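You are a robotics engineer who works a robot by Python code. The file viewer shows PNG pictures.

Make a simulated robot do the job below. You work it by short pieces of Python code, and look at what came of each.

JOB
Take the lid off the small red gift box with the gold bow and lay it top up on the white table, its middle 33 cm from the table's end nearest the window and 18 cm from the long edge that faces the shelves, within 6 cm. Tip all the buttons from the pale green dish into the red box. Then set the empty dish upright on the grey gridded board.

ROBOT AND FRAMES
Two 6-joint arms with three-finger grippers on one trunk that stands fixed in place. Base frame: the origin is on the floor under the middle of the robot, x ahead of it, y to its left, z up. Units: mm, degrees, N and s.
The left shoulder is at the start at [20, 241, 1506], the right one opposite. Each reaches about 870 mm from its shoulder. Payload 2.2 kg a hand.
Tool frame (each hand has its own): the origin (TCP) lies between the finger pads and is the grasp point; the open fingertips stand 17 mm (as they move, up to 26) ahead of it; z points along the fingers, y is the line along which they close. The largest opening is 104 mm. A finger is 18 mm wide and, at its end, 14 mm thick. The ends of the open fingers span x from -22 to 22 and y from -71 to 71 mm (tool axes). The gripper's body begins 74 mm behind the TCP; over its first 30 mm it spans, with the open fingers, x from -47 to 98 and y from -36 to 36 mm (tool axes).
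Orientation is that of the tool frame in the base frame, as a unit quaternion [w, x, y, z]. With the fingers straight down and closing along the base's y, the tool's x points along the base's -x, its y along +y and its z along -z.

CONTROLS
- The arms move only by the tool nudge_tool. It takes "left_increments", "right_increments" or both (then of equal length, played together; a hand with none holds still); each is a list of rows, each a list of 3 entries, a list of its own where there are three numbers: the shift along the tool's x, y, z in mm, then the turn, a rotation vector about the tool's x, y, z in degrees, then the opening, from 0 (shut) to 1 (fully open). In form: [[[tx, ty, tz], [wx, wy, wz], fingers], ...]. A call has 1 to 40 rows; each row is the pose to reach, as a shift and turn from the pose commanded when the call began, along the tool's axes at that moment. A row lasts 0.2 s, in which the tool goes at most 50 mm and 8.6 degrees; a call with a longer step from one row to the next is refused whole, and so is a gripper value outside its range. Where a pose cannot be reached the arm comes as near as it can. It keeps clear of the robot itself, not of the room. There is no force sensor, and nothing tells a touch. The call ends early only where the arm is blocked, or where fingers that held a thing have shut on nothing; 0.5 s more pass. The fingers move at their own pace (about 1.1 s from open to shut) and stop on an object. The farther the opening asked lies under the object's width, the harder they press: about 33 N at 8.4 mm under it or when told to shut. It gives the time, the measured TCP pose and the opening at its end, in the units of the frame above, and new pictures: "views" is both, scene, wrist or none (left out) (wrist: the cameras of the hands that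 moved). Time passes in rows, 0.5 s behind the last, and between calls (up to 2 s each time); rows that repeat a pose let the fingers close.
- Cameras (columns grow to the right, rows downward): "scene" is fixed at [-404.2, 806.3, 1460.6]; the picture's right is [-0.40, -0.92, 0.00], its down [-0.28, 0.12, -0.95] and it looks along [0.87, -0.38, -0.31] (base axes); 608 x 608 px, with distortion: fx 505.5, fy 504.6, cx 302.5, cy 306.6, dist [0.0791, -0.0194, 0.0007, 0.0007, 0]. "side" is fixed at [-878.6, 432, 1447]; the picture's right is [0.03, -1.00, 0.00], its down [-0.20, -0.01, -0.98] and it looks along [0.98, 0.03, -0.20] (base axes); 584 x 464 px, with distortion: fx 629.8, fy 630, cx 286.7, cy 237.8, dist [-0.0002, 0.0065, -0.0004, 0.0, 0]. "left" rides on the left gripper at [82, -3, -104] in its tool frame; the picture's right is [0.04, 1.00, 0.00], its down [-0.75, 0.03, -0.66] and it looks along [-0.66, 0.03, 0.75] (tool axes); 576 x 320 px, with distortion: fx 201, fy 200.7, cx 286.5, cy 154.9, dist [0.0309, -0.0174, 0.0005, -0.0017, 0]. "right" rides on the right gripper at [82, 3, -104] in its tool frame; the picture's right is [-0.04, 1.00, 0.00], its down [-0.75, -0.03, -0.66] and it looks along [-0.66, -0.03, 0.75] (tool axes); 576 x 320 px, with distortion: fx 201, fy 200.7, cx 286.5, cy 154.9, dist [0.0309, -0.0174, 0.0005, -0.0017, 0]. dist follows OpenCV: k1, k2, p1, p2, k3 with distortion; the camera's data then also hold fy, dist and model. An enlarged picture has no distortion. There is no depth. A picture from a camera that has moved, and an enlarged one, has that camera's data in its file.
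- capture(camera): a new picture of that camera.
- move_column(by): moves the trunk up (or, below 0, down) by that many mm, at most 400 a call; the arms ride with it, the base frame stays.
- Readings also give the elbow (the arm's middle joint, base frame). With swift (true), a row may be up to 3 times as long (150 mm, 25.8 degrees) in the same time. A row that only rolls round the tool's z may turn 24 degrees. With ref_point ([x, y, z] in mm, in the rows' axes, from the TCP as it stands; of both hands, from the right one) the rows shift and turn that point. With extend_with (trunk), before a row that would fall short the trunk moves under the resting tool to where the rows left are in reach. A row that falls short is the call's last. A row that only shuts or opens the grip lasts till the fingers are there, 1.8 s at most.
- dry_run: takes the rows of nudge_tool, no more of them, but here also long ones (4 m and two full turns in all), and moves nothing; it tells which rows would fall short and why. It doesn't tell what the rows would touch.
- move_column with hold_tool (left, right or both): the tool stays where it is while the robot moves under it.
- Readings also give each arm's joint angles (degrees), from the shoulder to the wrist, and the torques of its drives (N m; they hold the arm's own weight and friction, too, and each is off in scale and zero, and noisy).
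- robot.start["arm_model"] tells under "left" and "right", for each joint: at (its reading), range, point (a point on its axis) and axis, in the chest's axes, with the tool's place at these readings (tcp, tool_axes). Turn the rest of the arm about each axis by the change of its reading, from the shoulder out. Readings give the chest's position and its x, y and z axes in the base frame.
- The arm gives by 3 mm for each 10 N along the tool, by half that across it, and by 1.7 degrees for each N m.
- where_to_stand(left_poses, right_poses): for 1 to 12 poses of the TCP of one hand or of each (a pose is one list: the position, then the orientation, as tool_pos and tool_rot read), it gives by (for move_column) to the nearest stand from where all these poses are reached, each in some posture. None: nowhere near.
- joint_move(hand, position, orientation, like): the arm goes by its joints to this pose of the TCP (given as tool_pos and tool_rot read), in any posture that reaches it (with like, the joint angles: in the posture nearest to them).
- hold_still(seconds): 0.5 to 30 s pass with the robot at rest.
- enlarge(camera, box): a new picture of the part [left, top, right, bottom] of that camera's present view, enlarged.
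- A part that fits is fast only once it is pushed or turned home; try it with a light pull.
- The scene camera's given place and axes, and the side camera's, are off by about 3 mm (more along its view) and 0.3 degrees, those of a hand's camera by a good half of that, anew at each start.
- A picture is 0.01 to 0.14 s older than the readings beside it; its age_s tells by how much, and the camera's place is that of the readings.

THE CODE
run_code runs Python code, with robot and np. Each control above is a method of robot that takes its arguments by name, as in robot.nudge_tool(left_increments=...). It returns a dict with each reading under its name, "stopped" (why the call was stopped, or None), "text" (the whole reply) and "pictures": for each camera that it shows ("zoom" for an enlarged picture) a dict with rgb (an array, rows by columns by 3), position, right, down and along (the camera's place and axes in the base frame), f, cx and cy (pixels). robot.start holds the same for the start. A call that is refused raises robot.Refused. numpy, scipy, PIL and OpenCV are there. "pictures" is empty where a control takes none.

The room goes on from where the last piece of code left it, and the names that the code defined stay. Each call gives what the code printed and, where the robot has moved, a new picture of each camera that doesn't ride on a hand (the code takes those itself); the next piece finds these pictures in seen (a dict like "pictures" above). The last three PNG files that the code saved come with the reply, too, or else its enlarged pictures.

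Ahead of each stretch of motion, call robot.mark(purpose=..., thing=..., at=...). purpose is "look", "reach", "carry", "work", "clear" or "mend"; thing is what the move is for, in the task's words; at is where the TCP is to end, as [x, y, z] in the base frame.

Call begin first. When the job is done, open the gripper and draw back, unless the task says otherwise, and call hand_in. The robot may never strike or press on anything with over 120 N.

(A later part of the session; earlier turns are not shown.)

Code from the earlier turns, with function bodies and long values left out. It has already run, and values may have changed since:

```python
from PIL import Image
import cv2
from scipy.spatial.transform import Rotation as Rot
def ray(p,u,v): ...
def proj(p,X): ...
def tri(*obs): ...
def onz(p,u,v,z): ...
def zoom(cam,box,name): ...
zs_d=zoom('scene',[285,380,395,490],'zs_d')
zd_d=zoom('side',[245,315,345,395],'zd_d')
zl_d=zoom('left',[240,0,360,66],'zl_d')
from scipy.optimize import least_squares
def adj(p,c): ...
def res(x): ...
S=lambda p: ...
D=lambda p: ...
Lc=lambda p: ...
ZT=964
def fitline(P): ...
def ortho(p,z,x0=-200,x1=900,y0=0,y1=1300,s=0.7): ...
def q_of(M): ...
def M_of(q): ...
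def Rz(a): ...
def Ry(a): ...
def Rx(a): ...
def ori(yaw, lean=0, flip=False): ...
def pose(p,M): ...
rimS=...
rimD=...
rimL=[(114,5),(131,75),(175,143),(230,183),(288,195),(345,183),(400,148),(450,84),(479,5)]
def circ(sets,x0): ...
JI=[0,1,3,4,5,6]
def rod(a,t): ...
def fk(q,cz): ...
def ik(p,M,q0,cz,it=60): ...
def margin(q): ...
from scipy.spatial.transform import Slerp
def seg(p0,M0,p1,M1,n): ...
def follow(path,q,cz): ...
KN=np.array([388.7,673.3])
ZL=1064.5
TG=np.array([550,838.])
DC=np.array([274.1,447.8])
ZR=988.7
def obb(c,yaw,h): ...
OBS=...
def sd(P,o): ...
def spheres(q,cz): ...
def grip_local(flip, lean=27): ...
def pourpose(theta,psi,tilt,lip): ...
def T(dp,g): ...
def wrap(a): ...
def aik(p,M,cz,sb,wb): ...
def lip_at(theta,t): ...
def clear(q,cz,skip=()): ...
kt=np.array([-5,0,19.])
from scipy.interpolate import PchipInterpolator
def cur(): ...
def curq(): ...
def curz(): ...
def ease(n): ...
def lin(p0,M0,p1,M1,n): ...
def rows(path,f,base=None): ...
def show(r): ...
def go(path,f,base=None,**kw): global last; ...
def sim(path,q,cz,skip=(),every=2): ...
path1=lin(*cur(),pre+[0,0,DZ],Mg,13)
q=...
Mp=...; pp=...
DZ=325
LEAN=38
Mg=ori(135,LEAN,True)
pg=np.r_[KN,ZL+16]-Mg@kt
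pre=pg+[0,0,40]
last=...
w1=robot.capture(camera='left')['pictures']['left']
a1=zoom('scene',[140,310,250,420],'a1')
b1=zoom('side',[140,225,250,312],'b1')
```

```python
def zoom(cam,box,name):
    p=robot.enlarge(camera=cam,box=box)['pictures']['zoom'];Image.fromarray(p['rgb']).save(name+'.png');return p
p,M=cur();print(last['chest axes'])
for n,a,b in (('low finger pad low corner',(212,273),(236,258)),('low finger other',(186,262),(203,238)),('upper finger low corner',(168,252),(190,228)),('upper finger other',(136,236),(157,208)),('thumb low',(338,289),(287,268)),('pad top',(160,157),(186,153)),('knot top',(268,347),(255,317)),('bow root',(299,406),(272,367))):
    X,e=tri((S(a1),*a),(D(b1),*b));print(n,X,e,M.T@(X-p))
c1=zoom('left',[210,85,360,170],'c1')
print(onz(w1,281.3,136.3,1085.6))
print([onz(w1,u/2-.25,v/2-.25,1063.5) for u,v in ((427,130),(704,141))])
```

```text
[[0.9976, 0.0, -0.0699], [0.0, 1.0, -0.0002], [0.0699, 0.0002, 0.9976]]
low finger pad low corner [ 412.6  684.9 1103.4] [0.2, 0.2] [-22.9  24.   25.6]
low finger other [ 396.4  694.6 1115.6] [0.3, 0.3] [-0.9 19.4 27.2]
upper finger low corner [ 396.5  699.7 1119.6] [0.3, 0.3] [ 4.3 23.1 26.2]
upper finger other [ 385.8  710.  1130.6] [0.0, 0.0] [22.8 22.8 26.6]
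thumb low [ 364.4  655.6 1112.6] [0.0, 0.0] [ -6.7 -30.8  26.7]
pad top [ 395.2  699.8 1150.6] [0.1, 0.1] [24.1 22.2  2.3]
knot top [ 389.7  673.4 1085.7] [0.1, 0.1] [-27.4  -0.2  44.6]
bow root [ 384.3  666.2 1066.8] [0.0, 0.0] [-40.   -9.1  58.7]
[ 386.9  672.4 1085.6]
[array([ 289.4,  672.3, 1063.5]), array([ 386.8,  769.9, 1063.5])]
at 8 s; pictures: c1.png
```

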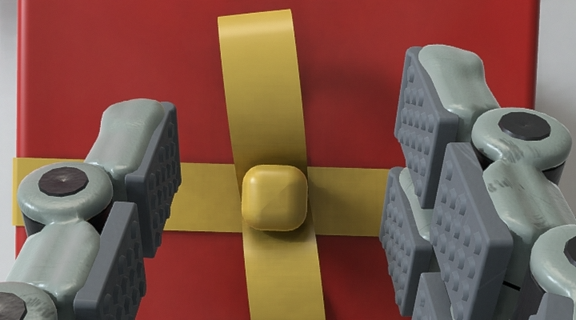

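```python
pg=np.array([394.3,667.0,1100.4])
robot.mark(purpose='reach',thing='lid of the red gift box',at=[float(a) for a in pg])
path=lin(*cur(),pg,Mg,5)+[(pg,Mg)]
go(path,[0.40,0.36,0.32,0.32,0.32,0.0])
a1=zoom('scene',[140,330,250,440],'a1')
b1=zoom('side',[140,245,250,332],'b1')
c1=zoom('left',[210,85,360,170],'c1')
```

```text
stopped None
time 9.9
left_tool_pos [395.3, 667.7, 1100.4]
left_tool_rot [-0.301, 0.361, 0.873, 0.127]
left_gripper_width 17.6
left_joint angles [-29.6, 134.0, 0.0, 73.3, 108.4, -91.1, -51.9]
left_joint torques [15.69, 14.2, 0.18, -6.55, -0.73, -0.79, 0.06]
chest position [19.0, 0.7, 1181.0]
right_tool_pos [506.3, -241.1, 761.2]
at 10 s; pictures: scene, side, a1.png, b1.png, c1.png
```

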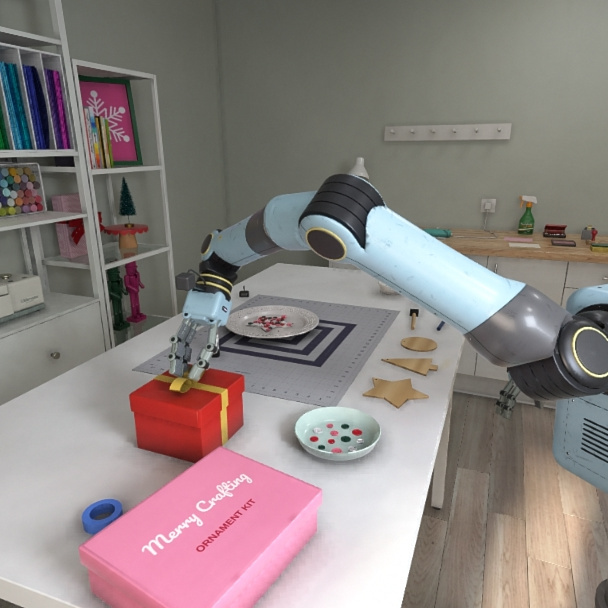

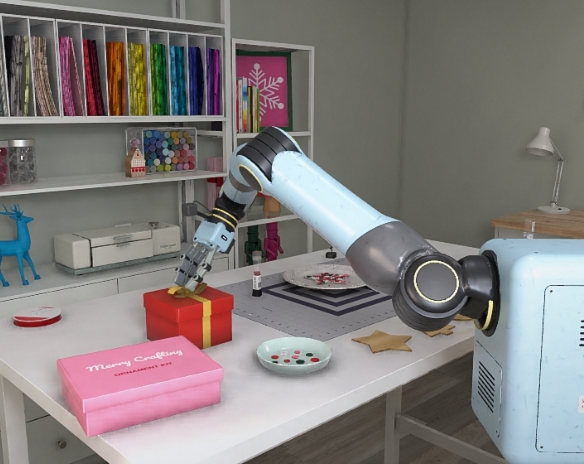

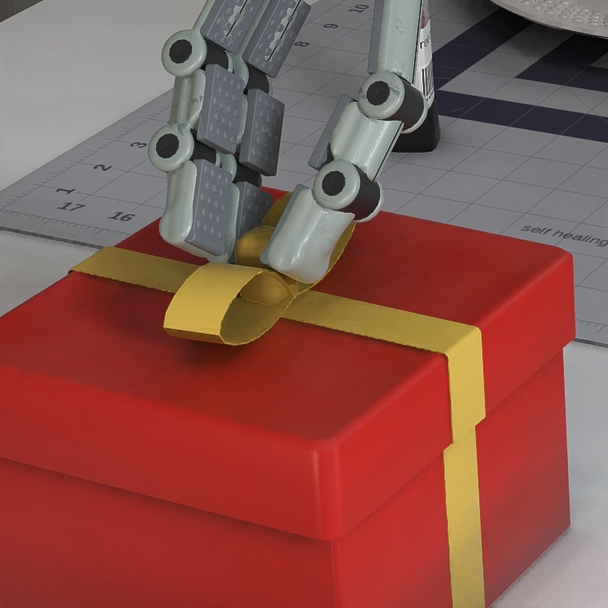

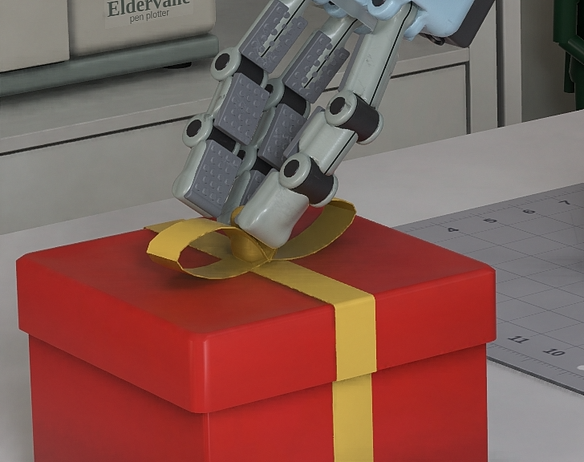

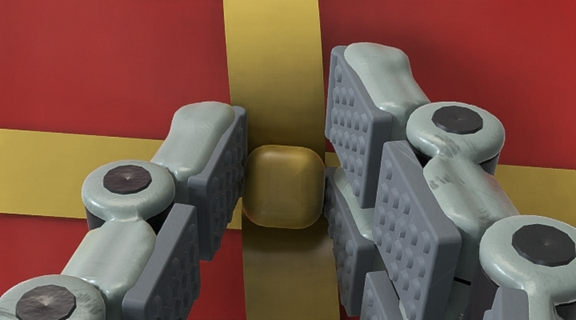

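```python
robot.mark(purpose='carry',thing='lid of the red gift box',at=[540.,825.,1031.])
p,M=cur();G0=(p.copy(),M.copy())
go(lin(p,M,p+[0,0,50],M,6),0)
a1=zoom('scene',[115,310,265,460],'a1')
b1=zoom('side',[120,235,260,350],'b1')
w1=robot.capture(camera='left')['pictures']['left'];Image.fromarray(w1['rgb']).resize((1152,640),Image.LANCZOS).save('w.png')
```

```text
stopped None
time 11.4
left_tool_pos [395.3, 666.3, 1150.5]
left_tool_rot [-0.301, 0.361, 0.873, 0.126]
left_gripper_width 17.6
left_joint angles [-26.3, 136.1, 0.0, 70.3, 109.4, -95.5, -56.1]
left_joint torques [15.56, 14.42, 0.1, -6.63, -0.86, -0.8, 0.12]
chest position [18.9, 0.7, 1181.0]
right_tool_pos [506.3, -241.1, 761.2]
at 11 s; pictures: scene, side, a1.png, b1.png, w.png
```

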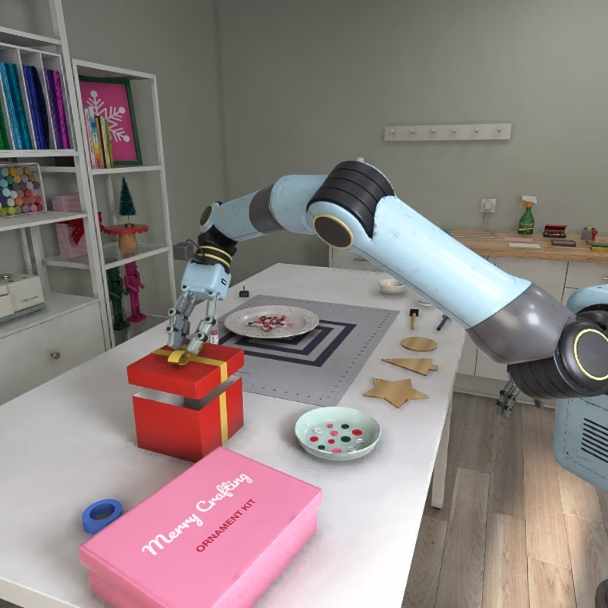

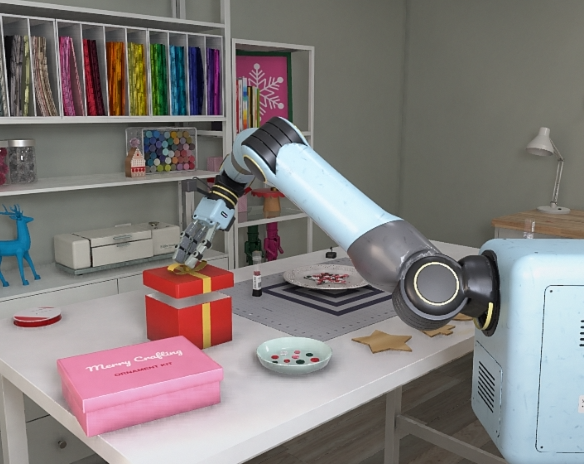

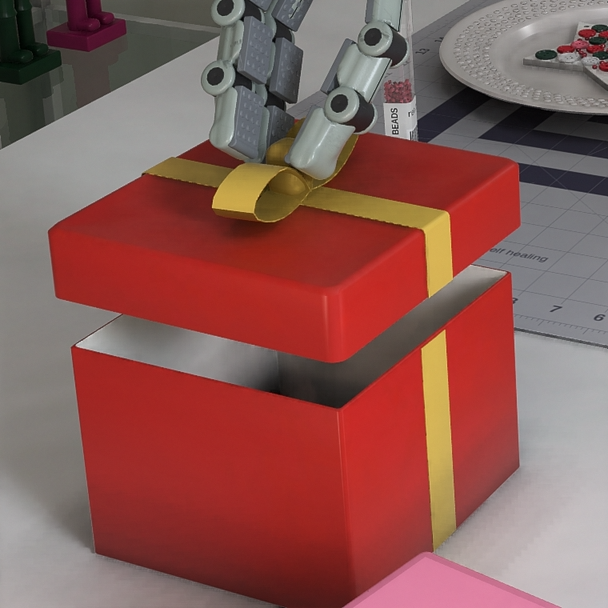

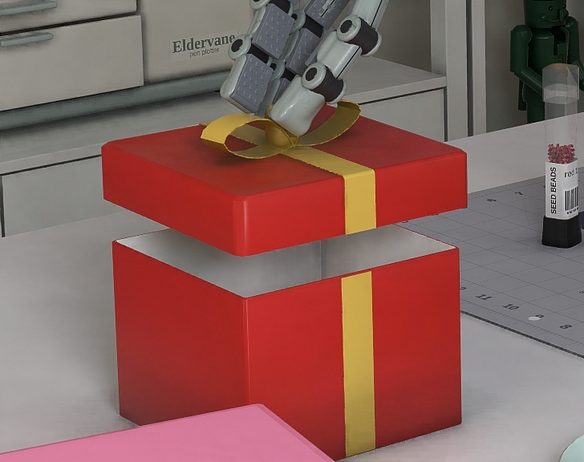

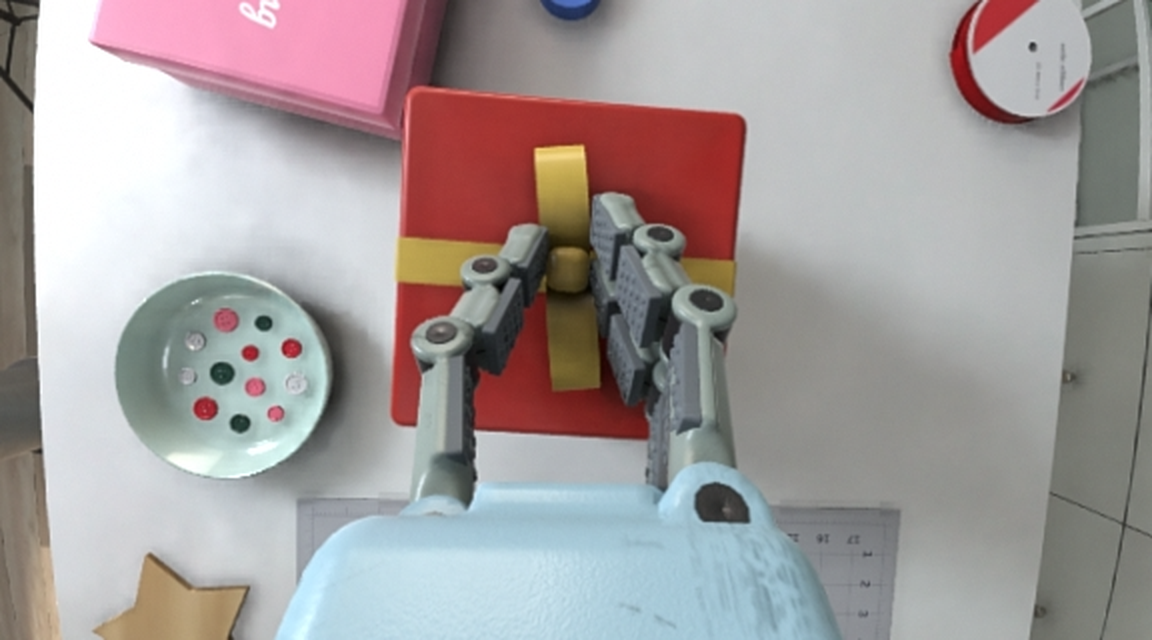

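```python
for n,a,b in (('lid near',(334,290),(241,198)),('lid left',(49,229),(102,146)),('lid right',(519,163),(466,152)),('box near',(339,408),(246,297)),('box left',(71,347),(112,240)),('box right',(511,272),(459,247))):
    print(n,*tri((S(a1),*a),(D(b1),*b)))
_fk=fk
def chest(cz):
    if abs(cz-curz())<3: return np.array(last['chest position'],float),np.array(last['chest axes']).T
    s=(1506-cz)/325;return np.array([19*s,0,cz]),Ry(4*s)
def fk(q,cz):
    P,R,pts,axs=_fk(q,0)
    if cz==0:return P,R,pts,axs
    c,C=chest(cz);return c+C@P,C@R,c+pts@C.T,axs@C.T
print(fk(curq(),curz())[0],cur()[0])
def spline(keys,n):
    # keys: (s, pos, M); eased, shape-preserving path through them
    s=np.array([k[0] for k in keys],float);Pi=PchipInterpolator(s,np.array([k[1] for k in keys],float));sl=Slerp(s,Rot.from_matrix([k[2] for k in keys]))
    return [(Pi(t),sl(t).as_matrix()) for t in np.minimum(ease(n)*s[-1],s[-1])]
p,M=cur()
koff=np.r_[KN,0]-np.r_[G0[0][:2],0]
for hd,short in ((56,8),(52,10),(48,12)):
    Rr=Rz(hd-135);Mp=Rr@M
    pp=np.r_[TG-short*np.array([.664,.748]),G0[0][2]-70.0]-Rr@koff
    d=pp-p;d[2]=0
    path=spline([(0,p,M),(0.35,p+0.5*d,Rz((hd-135)*.5)@M),(0.62,p+0.88*d-[0,0,18],Rz((hd-135)*.9)@M),(0.85,pp+[0,0,42],Mp),(1,pp+[0,0,5],Mp)],20)
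    print(hd,short,pp);sim(path,curq(),curz(),('lid',),4)
    print(robot.dry_run(left_increments=rows(path+[(pp,Mp)],0))['text'])
```

```text
lid near [ 295.7  676.3 1113.2] [0.2, 0.2]
lid left [ 394.7  769.  1112.7] [0.6, 0.6]
lid right [ 383.9  577.3 1113.7] [0.2, 0.2]
box near [ 300.6  676.6 1061.3] [0.1, 0.1]
box left [ 392.3  765.7 1061.6] [0.3, 0.3]
box right [ 387.   582.  1061.7] [0.2, 0.2]
[ 395.   666.6 1150.1] [ 395.3  666.3 1150.5]
56 8 [ 540.5  824.5 1030.4]
0 [ 396.8  668.  1150.5] [-26.4 136.2  70.1 109.3 -95.1 -56.9] 0.0 11 (76, 'cam')
4 [ 427.8  701.8 1150.5] [-27.4 135.6  67.8 104.5 -85.4 -72. ] 0.0 11 (89, 'cam')
8 [ 484.7  763.8 1148.7] [ -29.9  132.4   59.6  103.6  -65.2 -103.4] 0.0 15 (90, 'cam')
12 [ 533.4  816.8 1111.6] [ -43.4  129.7   41.8  127.3  -46.8 -145.2] 0.0 17 (90, 'cam')
16 [ 540.5  824.5 1050.2] [ -51.4  128.2   40.5  135.2  -39.  -152.3] 0.0 15 (65, 'box')
19 [ 540.5  824.5 1035.4] [ -52.9  128.1   41.   135.6  -37.3 -151.8] 0.0 13 (56, 'box')
every row is in reach
52 10 [ 538.6  823.3 1030.4]
0 [ 396.8  667.9 1150.5] [-26.4 136.2  70.1 109.2 -95.1 -56.9] 0.0 11 (76, 'cam')
4 [ 427.4  701.5 1150.5] [-26.7 135.3  68.6 103.9 -85.1 -72.2] 0.0 12 (89, 'cam')
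8 [ 483.6  763.  1148.7] [ -27.9  131.3   61.7  101.9  -64.3 -104.6] 0.0 16 (90, 'cam')
12 [ 531.6  815.6 1111.6] [ -40.9  128.3   44.1  127.   -45.4 -149.1] 0.0 19 (90, 'cam')
16 [ 538.6  823.3 1050.2] [ -49.1  126.8   42.4  136.   -37.6 -157.5] 0.0 14 (63, 'box')
19 [ 538.6  823.3 1035.4] [ -50.8  126.6   42.9  136.5  -35.9 -157.1] 0.0 15 (54, 'box')
every row is in reach
48 12 [ 536.8  822.1 1030.4]
0 [ 396.8  667.9 1150.5] [-26.4 136.2  70.2 109.2 -95.  -56.9] 0.0 11 (76, 'cam')
4 [ 427.   701.2 1150.5] [-26.  135.   69.5 103.2 -84.8 -72.5] 0.0 12 (89, 'cam')
8 [ 482.5  762.3 1148.7] [ -25.9  130.1   63.6  100.3  -63.5 -105.9] 0.0 17 (90, 'cam')
12 [ 529.9  814.5 1111.6] [ -38.7  126.9   45.8  127.2  -44.2 -153.5] 0.0 19 (90, 'cam')
16 [ 536.8  822.1 1050.2] [ -47.3  125.4   43.8  137.6  -36.6 -163.5] 0.0 9 (61, 'box')
19 [ 536.8  822.1 1035.4] [ -49.   125.2   44.2  138.2  -34.9 -163.3] 0.0 9 (52, 'box')
every row is in reach
at 11 s; pictures: scene, side
```

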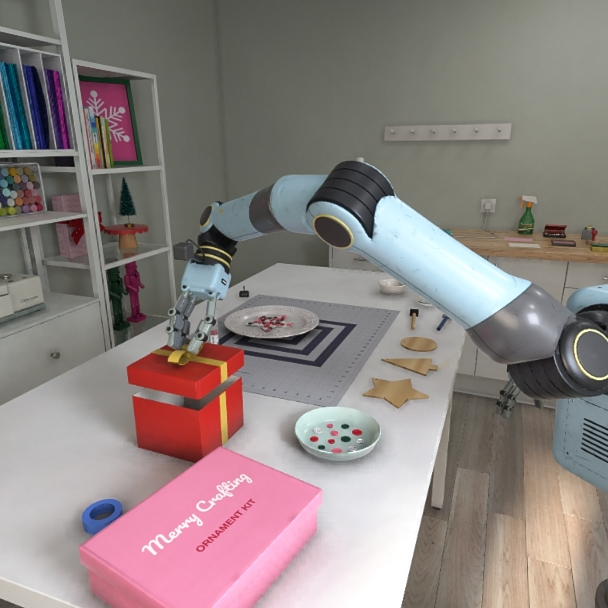

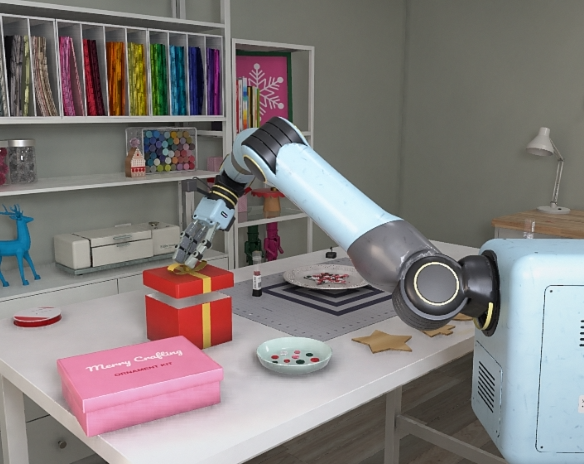

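```python
hd,short=53,4
Rr=Rz(hd-135);Mp=Rr@M
pp=np.r_[TG-short*np.array([.664,.748]),G0[0][2]-70.0]-Rr@koff
d=pp-p;d[2]=0
path=spline([(0,p,M),(0.35,p+0.5*d,Rz((hd-135)*.5)@M),(0.62,p+0.88*d-[0,0,18],Rz((hd-135)*.9)@M),(0.85,pp+[0,0,40],Mp),(1,pp,Mp)],21)
t=robot.dry_run(left_increments=rows(path,0))['text'];print(t,pp)
if t.startswith('every'):
    robot.mark(purpose='carry',thing='lid of the red gift box',at=[float(a) for a in pp])
    go(path,0)
a1=zoom('scene',[10,290,170,450],'a1')
b1=zoom('side',[55,225,195,340],'b1')
w1=robot.capture(camera='left')['pictures']['left'];Image.fromarray(w1['rgb']).resize((1152,640),Image.LANCZOS).save('w.png')
```

```text
every row is in reach [ 542.7  827.7 1030.4]
Traceback (most recent call last):
  File "code23", line 10, in <module>
    go(path,0)
    ~~^^^^^^^^
  File "code16", line 18, in go
    last=robot.nudge_tool(left_increments=rows(path,f,base),**kw);show(last);return last
Refused: row 11 steps farther than a row can; nothing moved
at 11 s; pictures: scene, side
```

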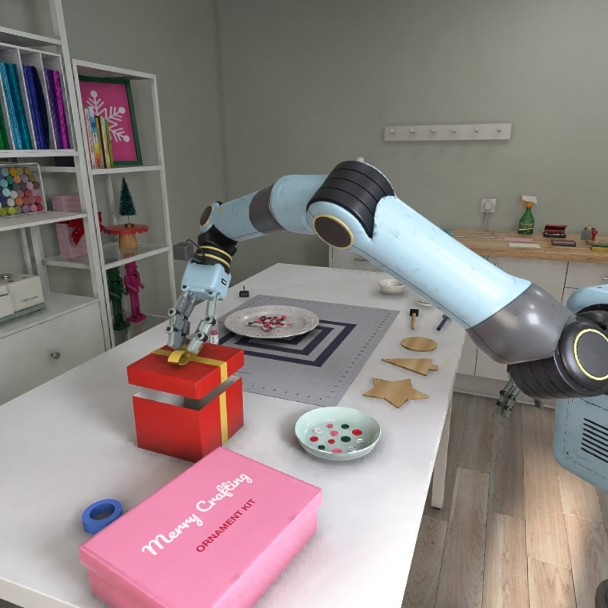

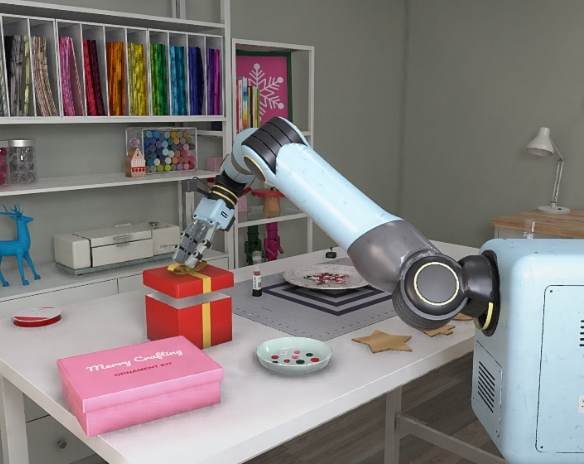

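```python
def steps(path):
    L=[cur()]+list(path)
    return max(np.linalg.norm(a[0]-b[0]) for a,b in zip(L,L[1:])),max(np.degrees(Rot.from_matrix(a[1].T@b[1]).magnitude()) for a,b in zip(L,L[1:]))
path=spline([(0,p,M),(0.35,p+0.5*d,Rz((hd-135)*.5)@M),(0.62,p+0.88*d-[0,0,18],Rz((hd-135)*.9)@M),(0.85,pp+[0,0,40],Mp),(1,pp,Mp)],24)
print(steps(path))
go(path,0)
a1=zoom('scene',[10,290,170,450],'a1')
b1=zoom('side',[55,225,195,340],'b1')
w1=robot.capture(camera='left')['pictures']['left'];Image.fromarray(w1['rgb']).resize((1152,640),Image.LANCZOS).save('w.png')
```

```text
(np.float64(22.096500369153745), np.float64(7.575017146776394))
stopped None
time 17.1
left_tool_pos [542.7, 827.3, 1030.8]
left_tool_rot [-0.145, 0.846, 0.422, 0.293]
left_gripper_width 17.6
left_joint angles [-54.8, 127.7, 0.0, 38.7, 141.4, -36.6, -159.1]
left_joint torques [17.37, 10.28, 0.04, -8.33, 0.16, 0.45, 0.13]
chest position [19.0, 0.7, 1181.0]
right_tool_pos [506.3, -241.2, 761.1]
at 17 s; pictures: scene, side, a1.png, b1.png, w.png
```

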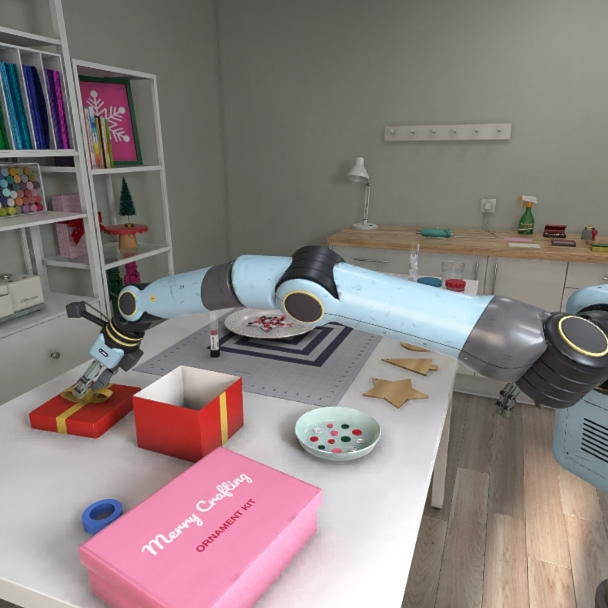

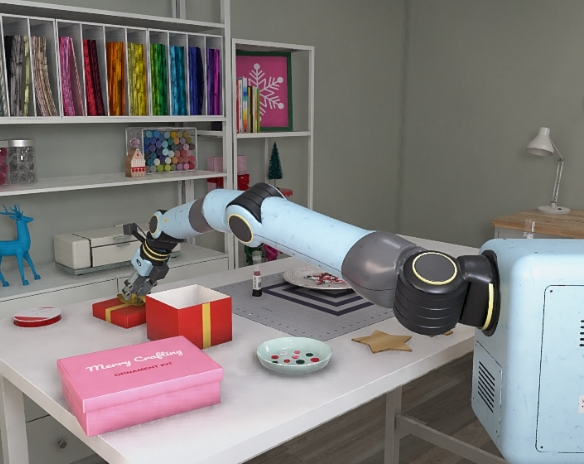

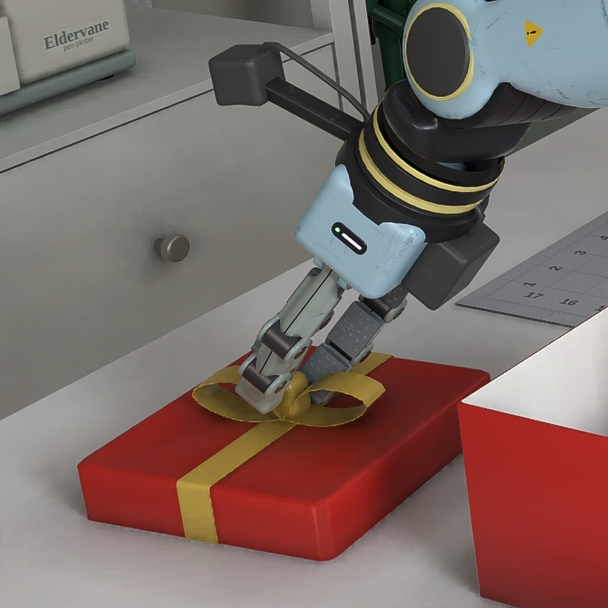

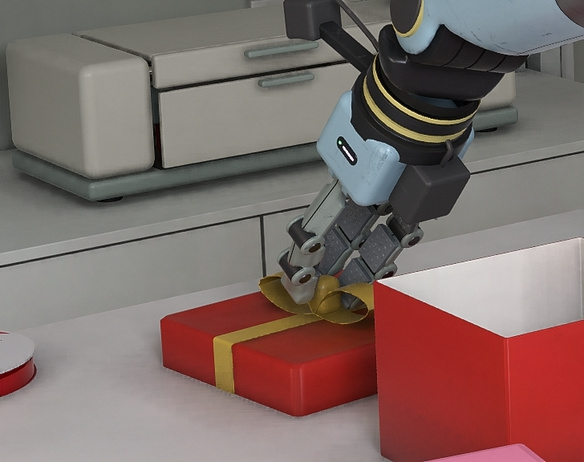

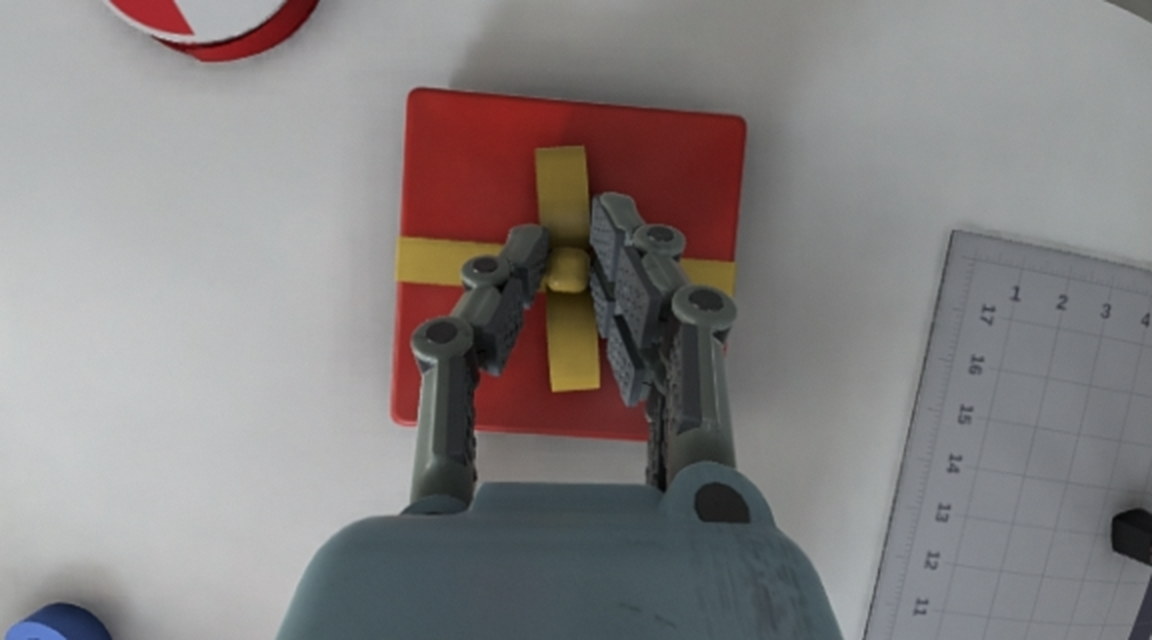

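```python
print(tri((S(a1),326,561),(D(b1),298,416)),tri((S(a1),88,518),(D(b1),163,364)),tri((S(a1),321,501),(D(b1),296,365)))
BC=np.array([389.6,673.8]);ZB=1061.5
OBS['box']=obb([*BC,1012.7],43.5,[65,65,48.8]);OBS['lid']=obb([547,835,990],50,[68,68,26])
def dishpts():
    a=np.radians(np.arange(0,360,4));P=[]
    for r,z in ((74,0),(70,-8),(66.5,-15),(63.8,-20),(60,-24.7),(45,-24.7),(30,-24.7),(15,-24.7)):
        P.append(np.stack([r*np.cos(a),r*np.sin(a),np.full(a.size,z)],1))
    return np.vstack(P)
DP=dishpts()
WALLS=[obb(np.r_[BC,1012.7]+Rz(43.5+k*90)@[63.5,0,0],43.5+k*90,[1.5,65,48.8]) for k in range(4)]
def dclear(dp): 
    P=dp[0]+DP@dp[1].T;return min(sd(P,w).min() for w in WALLS)
def grip_local(lean=27,depth=15,tip=21):
    z=np.array([-np.sin(np.radians(lean)),0,-np.cos(np.radians(lean))]);y=-np.array([np.cos(np.radians(lean)),0,-np.sin(np.radians(lean))])
    return np.array([71.,0,0])-z*(tip-depth),np.stack([np.cross(y,z),y,z],1)
g=grip_local()
def lip_at(theta,t):
    u=np.array([np.cos(np.radians(theta)),np.sin(np.radians(theta))])
    back=PchipInterpolator([0,15,30,60,90,120],[-35,-15,0,10,15,20])(t);h=PchipInterpolator([0,15,30,45,60,90,120],[42,30,14,2,-6,-10,-8])(t)
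    return np.r_[BC-back*u,ZB+h]
for cz in (1506,1480):
  for psi in (90,100,110,120):
    for th in (-180,-170,-160,-150,-140):
        m=99;cl=(999,);dc=99;Q=[]
        for t in (0,10,20,35,50,65,80,95,115):
            dp=pourpose(th,psi,t,lip_at(th,t));q=aik(*T(dp,g),cz,0,0)
            if q is None:m=-1;break
            Q.append(q);m=min(m,margin(q));cl=min(cl,clear(q,cz));dc=min(dc,dclear(dp))
        if m>3:
            Q=np.array(Q);print(cz,psi,th,round(m),cl,round(dc),'j2max',Q[:,1].max().round(),'elbmin',Q[:,2].min().round(),'j6',Q[:,4].max().round())
```

```text
(array([453.3, 827.5, 963.3]), [0.6, 0.6]) (array([534.9, 930.6, 965. ]), [0.4, 0.4]) (array([452.6, 826.4, 994.1]), [0.3, 0.3])
1506 90 -170 11 (9, 'table') 6 j2max 50.0 elbmin 74.0 j6 -42.0
1506 90 -160 14 (9, 'table') 7 j2max 44.0 elbmin 67.0 j6 -50.0
1506 90 -150 15 (9, 'table') 10 j2max 39.0 elbmin 55.0 j6 -56.0
1506 90 -140 18 (9, 'table') 14 j2max 35.0 elbmin 40.0 j6 -63.0
1506 100 -170 8 (30, 'table') 6 j2max 53.0 elbmin 68.0 j6 -45.0
1506 100 -160 14 (30, 'table') 7 j2max 45.0 elbmin 56.0 j6 -51.0
1506 100 -150 17 (30, 'table') 10 j2max 40.0 elbmin 40.0 j6 -57.0
1506 110 -170 4 (40, 'cam') 6 j2max 57.0 elbmin 56.0 j6 -46.0
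1506 110 -160 16 (47, 'cam') 7 j2max 49.0 elbmin 41.0 j6 -52.0
1480 90 -170 11 (7, 'table') 6 j2max 55.0 elbmin 79.0 j6 -46.0
1480 90 -160 10 (7, 'table') 7 j2max 47.0 elbmin 70.0 j6 -52.0
1480 90 -150 11 (7, 'table') 10 j2max 41.0 elbmin 59.0 j6 -58.0
1480 90 -140 13 (7, 'table') 14 j2max 37.0 elbmin 45.0 j6 -65.0
1480 100 -170 10 (28, 'table') 6 j2max 59.0 elbmin 71.0 j6 -48.0
1480 100 -160 10 (28, 'table') 7 j2max 49.0 elbmin 59.0 j6 -53.0
1480 100 -150 13 (28, 'table') 10 j2max 42.0 elbmin 45.0 j6 -60.0
1480 100 -140 19 (26, 'box') 14 j2max 38.0 elbmin 21.0 j6 -66.0
1480 110 -170 8 (34, 'cam') 6 j2max 65.0 elbmin 60.0 j6 -51.0
1480 110 -160 12 (40, 'cam') 7 j2max 53.0 elbmin 46.0 j6 -56.0
1480 110 -150 18 (43, 'box') 10 j2max 46.0 elbmin 20.0 j6 -62.0
1480 120 -160 15 (51, 'cam') 7 j2max 61.0 elbmin 22.0 j6 -57.0
at 17 s; pictures: none, as the robot has not moved
```

```python
p,M=cur();pr=p+[-25,-32,70]
robot.mark(purpose='clear',thing='lid of the red gift box',at=[float(a) for a in pr])
go([(p,M)]+lin(p,M,pr,M,5),0.30)
PHI=-125
pd,Md=T((np.r_[DC,ZR],Rz(PHI)),g);print(pd)
w1=robot.capture(camera='left')['pictures']['left'];Image.fromarray(w1['rgb']).resize((1152,640),Image.LANCZOS).save('w.png')
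if not last['stopped']:
    robot.mark(purpose='reach',thing='pale green dish',at=[float(a) for a in pd])
    last=robot.move_column(by=319);show(last);print(last['chest axes'])
ppre=pd-Md[:,2]*20+[0,0,35]
qt=aik(ppre,Md,curz(),0,0);print(ppre,qt)
for t in np.linspace(0,1,11):
    q=curq()+(qt-curq())*t;P=fk(q,curz())[0];a=cur()[0];u=(ppre-a)/np.linalg.norm(ppre-a)
    print(q,P,round(np.linalg.norm(np.cross(P-a,u))),clear(q,curz()))
```

```text
stopped None
time 19.6
left_tool_pos [516.1, 795.1, 1100.8]
left_tool_rot [-0.146, 0.846, 0.422, 0.293]
left_gripper_width 31.1
left_joint angles [-29.8, 123.3, 0.0, 57.8, 111.7, -43.8, -142.3]
left_joint torques [15.36, 16.76, -0.02, -7.07, -0.17, 0.53, 0.08]
chest position [18.9, 0.7, 1181.0]
right_tool_pos [506.3, -241.2, 761.2]
[231.8 387.4 994. ]
stopped None
time 24.1
left_tool_pos [517.0, 796.0, 1419.3]
left_tool_rot [-0.145, 0.846, 0.422, 0.292]
left_gripper_width 31.1
left_joint angles [-40.3, 126.7, 0.0, 52.2, 120.6, -42.5, -146.4]
left_joint torques [16.62, 15.8, 0.11, -7.68, -0.24, 0.74, 0.1]
chest position [0.7, 0.3, 1499.3]
right_tool_pos [507.5, -241.4, 1081.2]
[[1.0, 0.0, -0.001], [0.0, 1.0, -0.0002], [0.001, 0.0002, 1.0]]
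[ 226.6  380.  1046.9] [-35.3  25.2 134.9  -5.2 -88.  -18.4]
[ -40.3  126.7   52.2  120.6  -42.5 -146.4] [ 516.2  795.9 1418.7] 1 (90, 'cam')
[ -39.8  116.6   60.5  108.   -47.1 -133.6] [ 432.8  804.1 1306.5] 99 (90, 'cam')
[ -39.3  106.4   68.7   95.4  -51.6 -120.8] [ 355.3  786.5 1209.3] 168 (90, 'cam')
[ -38.8   96.3   77.    82.9  -56.2 -108. ] [ 289.5  749.4 1128.4] 209 (90, 'cam')
[-38.3  86.1  85.3  70.3 -60.7 -95.2] [ 239.3  698.7 1064. ] 225 (56, 'box')
[-37.8  76.   93.6  57.7 -65.3 -82.4] [ 206.4  639.5 1016.2] 219 (36, 'pink')
[-37.3  65.8 101.8  45.1 -69.8 -69.6] [190.7 576.2 985.7] 194 (37, 'pink')
[-36.8  55.7 110.1  32.5 -74.4 -56.8] [190.1 513.7 973.5] 154 (55, 'table')
[-36.3  45.5 118.4  20.  -78.9 -44. ] [200.2 457.  980.5] 105 (62, 'table')
[-35.8  35.4 126.6   7.4 -83.5 -31.2] [ 214.9  411.3 1005.8] 52 (75, 'cam')
[-35.3  25.2 134.9  -5.2 -88.  -18.4] [ 226.8  380.3 1046.6] 0 (63, 'cam')
at 24 s; pictures: scene, side, w.png
```

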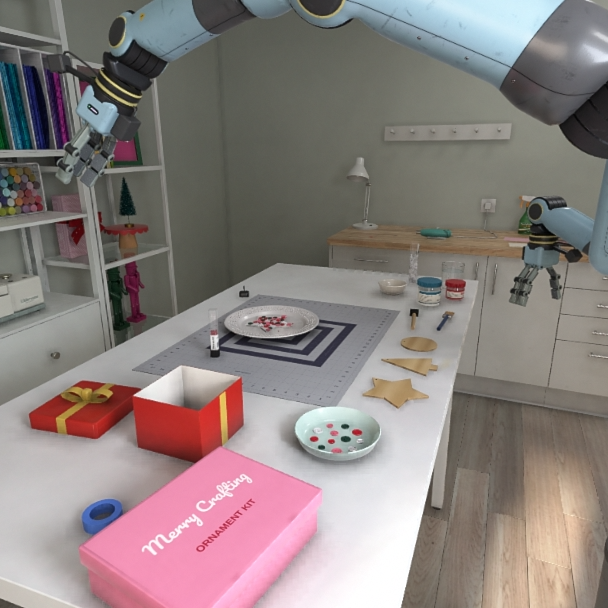

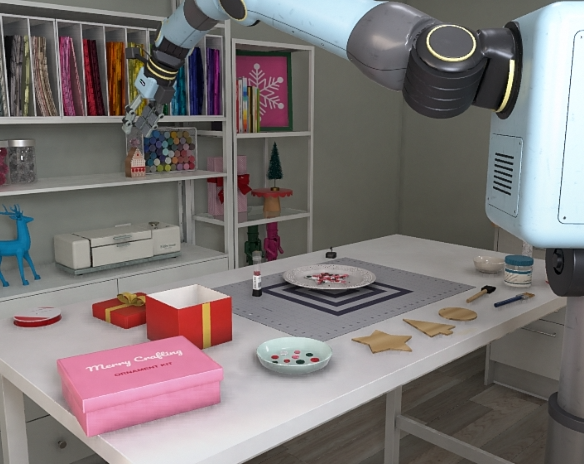

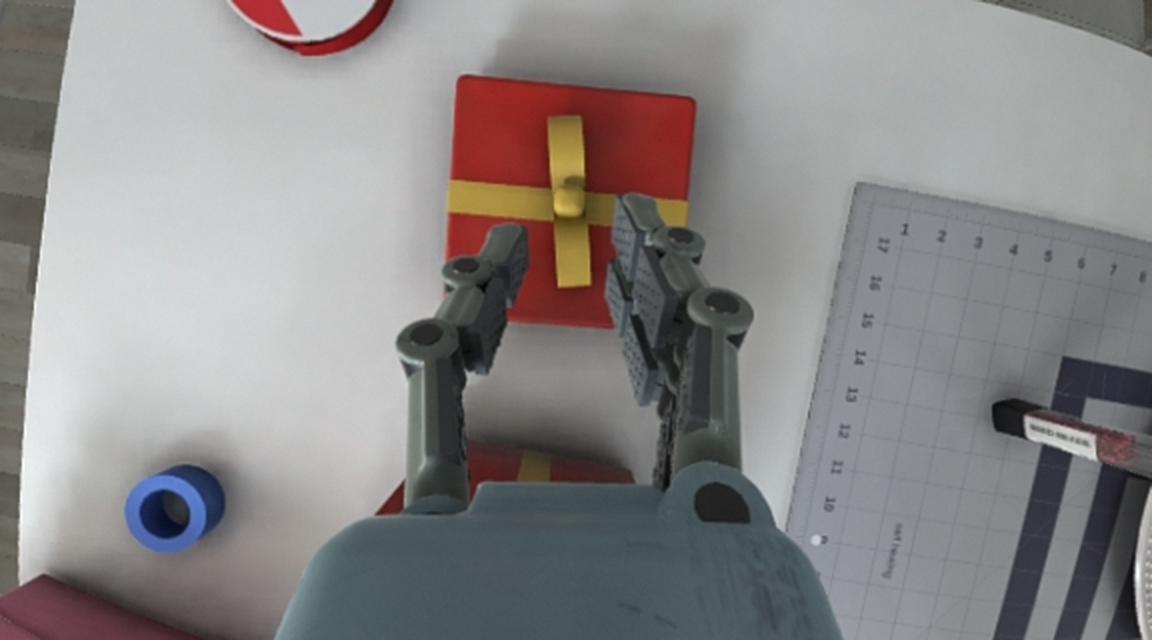

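```python
k=onz(w1,568/2-.25,199/2-.25,1015.5);c0=np.array([444,1198.]);print('lid',k,(k[:2]-c0)@[.7071,-.7071],(k[:2]-c0)@[-.7071,-.7071])
p,M=cur()
ppre=pd-Md[:,2]*30+[0,0,8]
for pm in ([340,530,1190],[350,500,1180],[330,470,1160],[370,520,1200]):
  for f in (0.7,0.85):
    Mm=Slerp([0,1],Rot.from_matrix([M,Md]))(f).as_matrix();pm=np.array(pm,float)
    qm=aik(pm,Mm,curz(),0,0)
    if qm is None:print(pm,f,None);continue
    Ps=np.array([fk(curq()+(qm-curq())*t,curz())[0] for t in np.linspace(0,1,21)]);u=(pm-p)/np.linalg.norm(pm-p)
    o=follow(seg(pm,Mm,ppre,Md,10),qm,curz())
    print(pm,f,qm,'minz',Ps[:,2].min().round(),'dev',np.linalg.norm(np.cross(Ps-p,u),axis=1).max().round(),max(e for q,e in o).round(1),min(margin(q) for q,e in o).round(),o[-1][0])
```

```text
lid [ 544.6  834.9 1015.5] 327.88227 185.61374999999998
[ 340.  530. 1190.] 0.7 None
[ 340.  530. 1190.] 0.85 None
[ 350.  500. 1180.] 0.7 [-16.5  72.5 127.1  36.  -89.1 -25.8] minz 1155.0 dev 125.0 0.0 10.0 [-35.7  21.6 132.3  -7.9 -84.7 -20.4]
[ 350.  500. 1180.] 0.85 [-18.   76.5 126.6  40.  -85.5 -10. ] minz 1160.0 dev 116.0 0.0 10.0 [-35.7  21.6 132.3  -7.9 -84.7 -20.4]
[ 330.  470. 1160.] 0.7 [-17.1  61.4 131.3  26.9 -95.8 -29.3] minz 1121.0 dev 151.0 0.0 10.0 [-35.7  21.6 132.3  -7.9 -84.7 -20.4]
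[ 330.  470. 1160.] 0.85 [-17.9  64.8 130.8  30.9 -93.3 -13.5] minz 1127.0 dev 143.0 0.0 10.0 [-35.7  21.6 132.3  -7.9 -84.7 -20.4]
[ 370.  520. 1200.] 0.7 [-12.4  74.8 123.3  40.3 -88.1 -28.9] minz 1178.0 dev 117.0 0.0 10.0 [-35.7  21.6 132.3  -7.9 -84.7 -20.4]
[ 370.  520. 1200.] 0.85 [-13.7  78.2 122.6  44.1 -84.9 -13.8] minz 1182.0 dev 109.0 0.0 10.0 [-35.7  21.6 132.3  -7.9 -84.7 -20.4]
at 24 s; pictures: none, as the robot has not moved
```

```python
pm=np.array([335,470,1165.]);Mm=Slerp([0,1],Rot.from_matrix([M,Md]))(0.7).as_matrix();qm=aik(pm,Mm,curz(),0,0);print(qm)
robot.mark(purpose='reach',thing='pale green dish',at=[float(a) for a in pd])
last=robot.joint_move(hand='left',position=[float(a) for a in pm],orientation=q_of(Mm),like=[float(a) for a in np.insert(qm,2,0)]);show(last)
if not last['stopped'] and np.abs(curq()-qm).max()<10:
    p,M=cur()
    path=spline([(0,p,M),(0.8,ppre+[3,2,32],Md),(1,ppre,Md)],11)
    print(steps(path));t=robot.dry_run(left_increments=rows(path,0.2))['text'];print(t)
    if t.startswith('every'): go(path,[0.28,0.24,0.20]+[0.16]*8)
a1=zoom('scene',[285,360,415,490],'a1')
b1=zoom('side',[245,295,375,398],'b1')
w1=robot.capture(camera='left')['pictures']['left'];Image.fromarray(w1['rgb']).resize((1152,640),Image.LANCZOS).save('w.png')
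```

```text
[-15.3  60.5 130.9  27.1 -97.1 -30.7]
stopped None
time 26.8
left_tool_pos [335.6, 470.7, 1163.3]
left_tool_rot [0.005, 0.497, 0.827, 0.264]
left_gripper_width 31.1
left_joint angles [-15.8, 60.9, 0.0, 131.3, 26.9, -96.8, -30.0]
left_joint torques [7.31, 12.82, 0.07, 3.94, -0.71, -0.13, 0.05]
chest position [0.7, 0.3, 1499.6]
right_tool_pos [507.7, -240.0, 1079.9]
(np.float64(31.293976285723726), np.float64(4.697556643855028))
every row is in reach
stopped None
time 29.9
left_tool_pos [222.3, 376.0, 1031.6]
left_tool_rot [0.066, 0.293, 0.927, 0.223]
left_gripper_width 16.5
left_joint angles [-35.7, 21.6, 0.0, 132.8, -7.8, -85.6, -20.5]
left_joint torques [1.29, 5.06, 0.08, 7.52, -0.57, 0.04, 0.12]
chest position [0.5, 0.0, 1499.6]
right_tool_pos [507.6, -240.3, 1079.9]
at 30 s; pictures: scene, side, a1.png, b1.png, w.png
```

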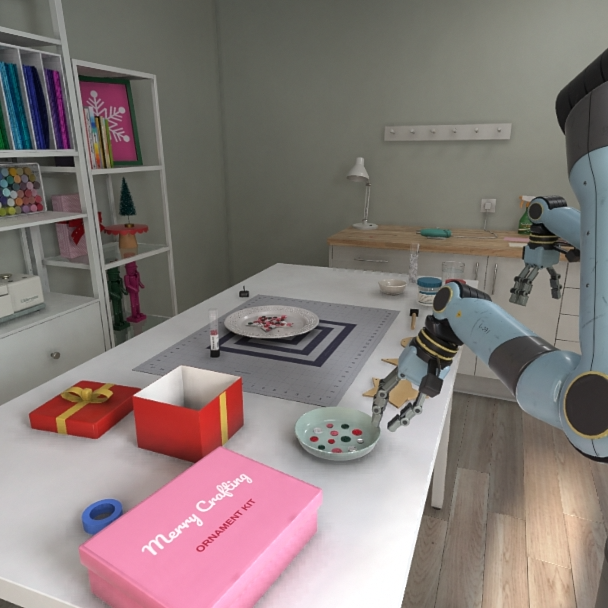

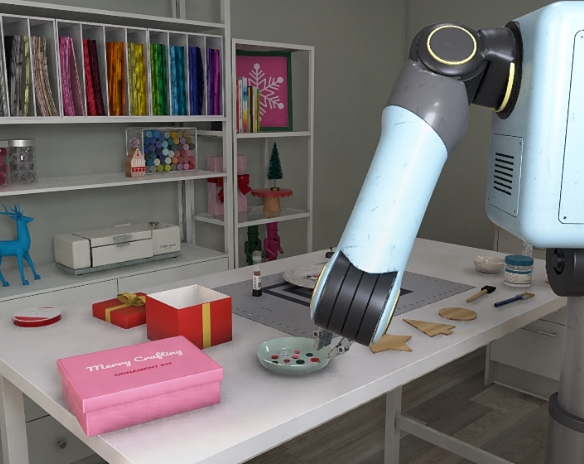

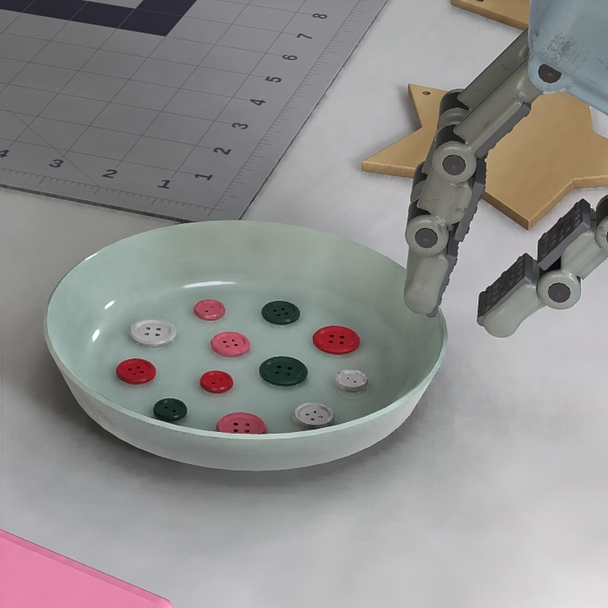

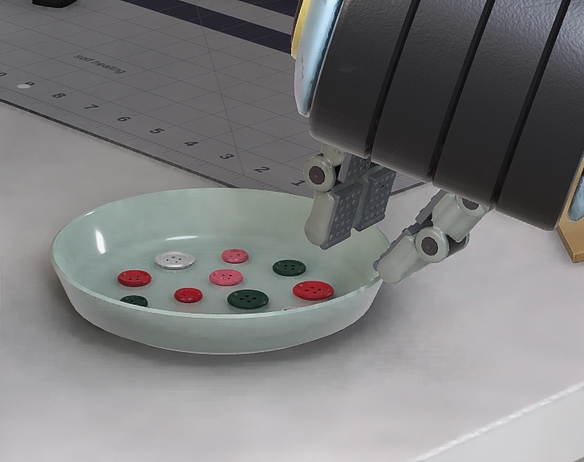

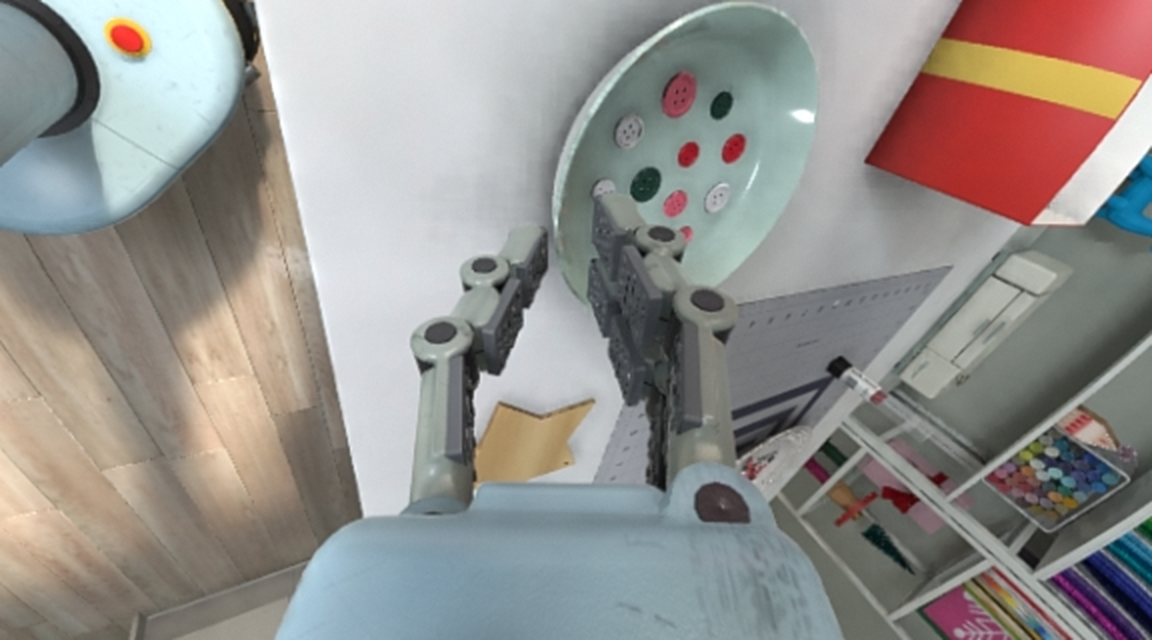

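```python
p,M=cur()
rimW=[(553,200),(565,145),(600,84),(650,38),(700,10),(745,2),(790,18),(815,60),(818,110),(800,170),(765,228),(725,275),(560,262),(580,297)]
rw=[(u/2-.25,v/2-.25) for u,v in rimW]
print(circ([(S(zs_d),rimS),(D(zd_d),rimD),(w1,rw)],[277,447,995,75]))
Pw=np.array([onz(w1,u,v,ZR) for u,v in rw]);s=least_squares(lambda x:np.linalg.norm(Pw[:,:2]-x[:2],axis=1)-x[2],[274,448,74]);print(s.x,s.fun)
for n,a,b in (('thumb low',(503,337),(395,285)),('thumb pad tip',(480,323),(377,274)),('finger pad tip',(433,316),(324,249))):
    X,e=tri((S(a1),*a),(D(b1),*b));print(n,X,e,M.T@(X-p))
for uv in ((415,337),(371,378),(398,288)):
    X=onz(S(zs_d),*uv,970.5);print(X,Md.T@(X-pd))
print('rim in tool at grasp',Md.T@(np.r_[DC,ZR]+Rz(PHI)@[74,0,0]-pd),Md.T@(np.r_[DC,968.8]+Rz(PHI)@[63.8,0,0]-pd))
a2=zoom('scene',[355,400,425,470],'a2')
c1=zoom('left',[230,60,350,170],'c1')
```

```text
(array([272. , 447. , 989.1,  73.6]), np.float64(7.39))
[268.7 446.3  72.2] [ 0.6  1.6  1.  -0.9 -1.4 -1.1 -0.2  0.9  1.7  0.3 -2.   0.7 -0.8 -0.2]
thumb low [213.7 375.8 998.5] [0.2, 0.2] [  6.7 -19.5  27.3]
thumb pad tip [ 218.8  382.7 1002. ] [1.1, 1.1] [  6.5 -10.3  28. ]
finger pad tip [ 214.7  405.  1013.5] [0.3, 0.3] [22.7  9.  25.1]
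[249.8 416.1 970.5] [ 1.7 19.4 36.3]
[235.8 439.3 970.5] [26.5 29.2 41.3]
[276.3 407.3 970.5] [-25.   26.6  40. ]
rim in tool at grasp [-0.  -2.7  4.6] [-0.  -2.6 27. ]
at 30 s; pictures: a2.png, c1.png
```

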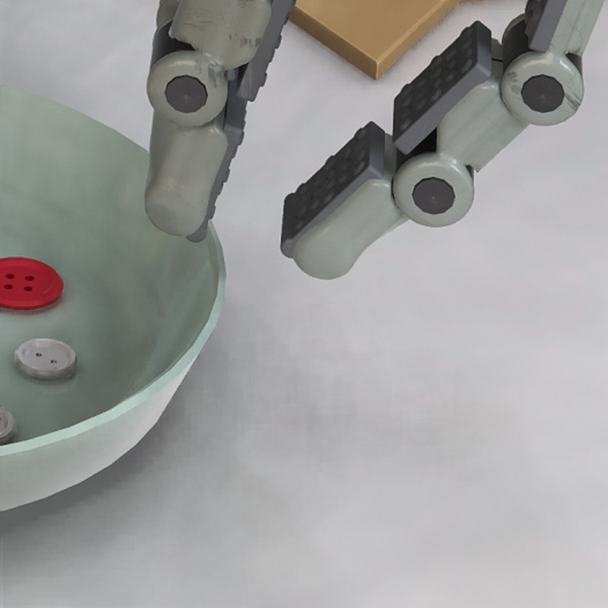

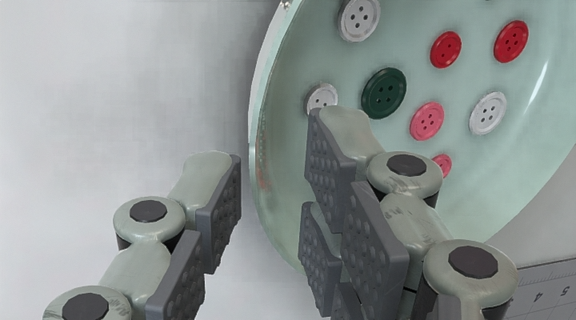

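```python
bt=[((180,280),(717,197)),((272,294),(675,203)),((160,326),(734,148)),((255,339),(688,153)),((334,325),(646,184)),((200,371),(721,105)),((286,391),(679,94)),((371,378),(629,132))]
XB=np.array([onz(S(zs_d),*a,970.5) for a,b in bt]+[[387,582,1061.7],[300.6,676.6,964],[387,582,964],[322.9,291,969.3],[397.5,328,969.3]])
UB=np.array([b for a,b in bt]+[(1032,224),(0,0),(866,161),(497,402),(595,399)])/2-.25
keep=[i for i in range(len(XB)) if i!=9];XB=XB[keep];UB=UB[keep]
print(proj(w1,XB)-UB)
s=least_squares(lambda c:np.r_[((proj(adj(w1,c),XB)-UB)/0.5).ravel(),c/np.array([3,3,3,.3,.3,.3])],np.zeros(6));print(np.array2string(s.x,precision=2),np.abs(s.fun).max())
w2=adj(w1,s.x)
print(circ([(S(zs_d),rimS),(D(zd_d),rimD),(w2,rw),(Lc(zl_d),rimL)],[277,447,995,75]))
Pw=np.array([onz(w2,u,v,ZR) for u,v in rw]);s2=least_squares(lambda x:np.linalg.norm(Pw[:,:2]-x[:2],axis=1)-x[2],[274,448,74]);print(s2.x,s2.fun)
im=cv2.resize(w1['rgb'],None,fx=3,fy=3,interpolation=cv2.INTER_CUBIC)
for u,v in proj(w2,np.r_[DC,ZR]+DP[:90]):cv2.circle(im,(int(u*3+1.5),int(v*3+1.5)),1,(255,0,0),-1)
Image.fromarray(im[:600,700:1400]).save('w.png')
```

```text
[[ 2.2  1.9]
 [ 2.4  1.8]
 [ 2.1  1.8]
 [ 2.8  1.9]
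 [ 2.6  2.4]
 [ 2.8  2.2]
 [ 2.4  4. ]
 [ 2.5  2.3]
 [-0.6  1.8]
 [-0.9  1.2]
 [ 3.4  2.2]
 [ 2.2  2.4]]
[ 3.43  2.93  1.99 -0.62  0.03 -0.13] 2.1543872751736046
(array([274.5, 447.6, 988.4,  73.7]), np.float64(3.8))
[273.3 447.8  72.5] [ 0.3  1.4  0.8 -0.8 -1.1 -0.8  0.   0.8  1.4 -0.  -2.1  1.1 -0.9 -0. ]
at 30 s; pictures: w.png
```

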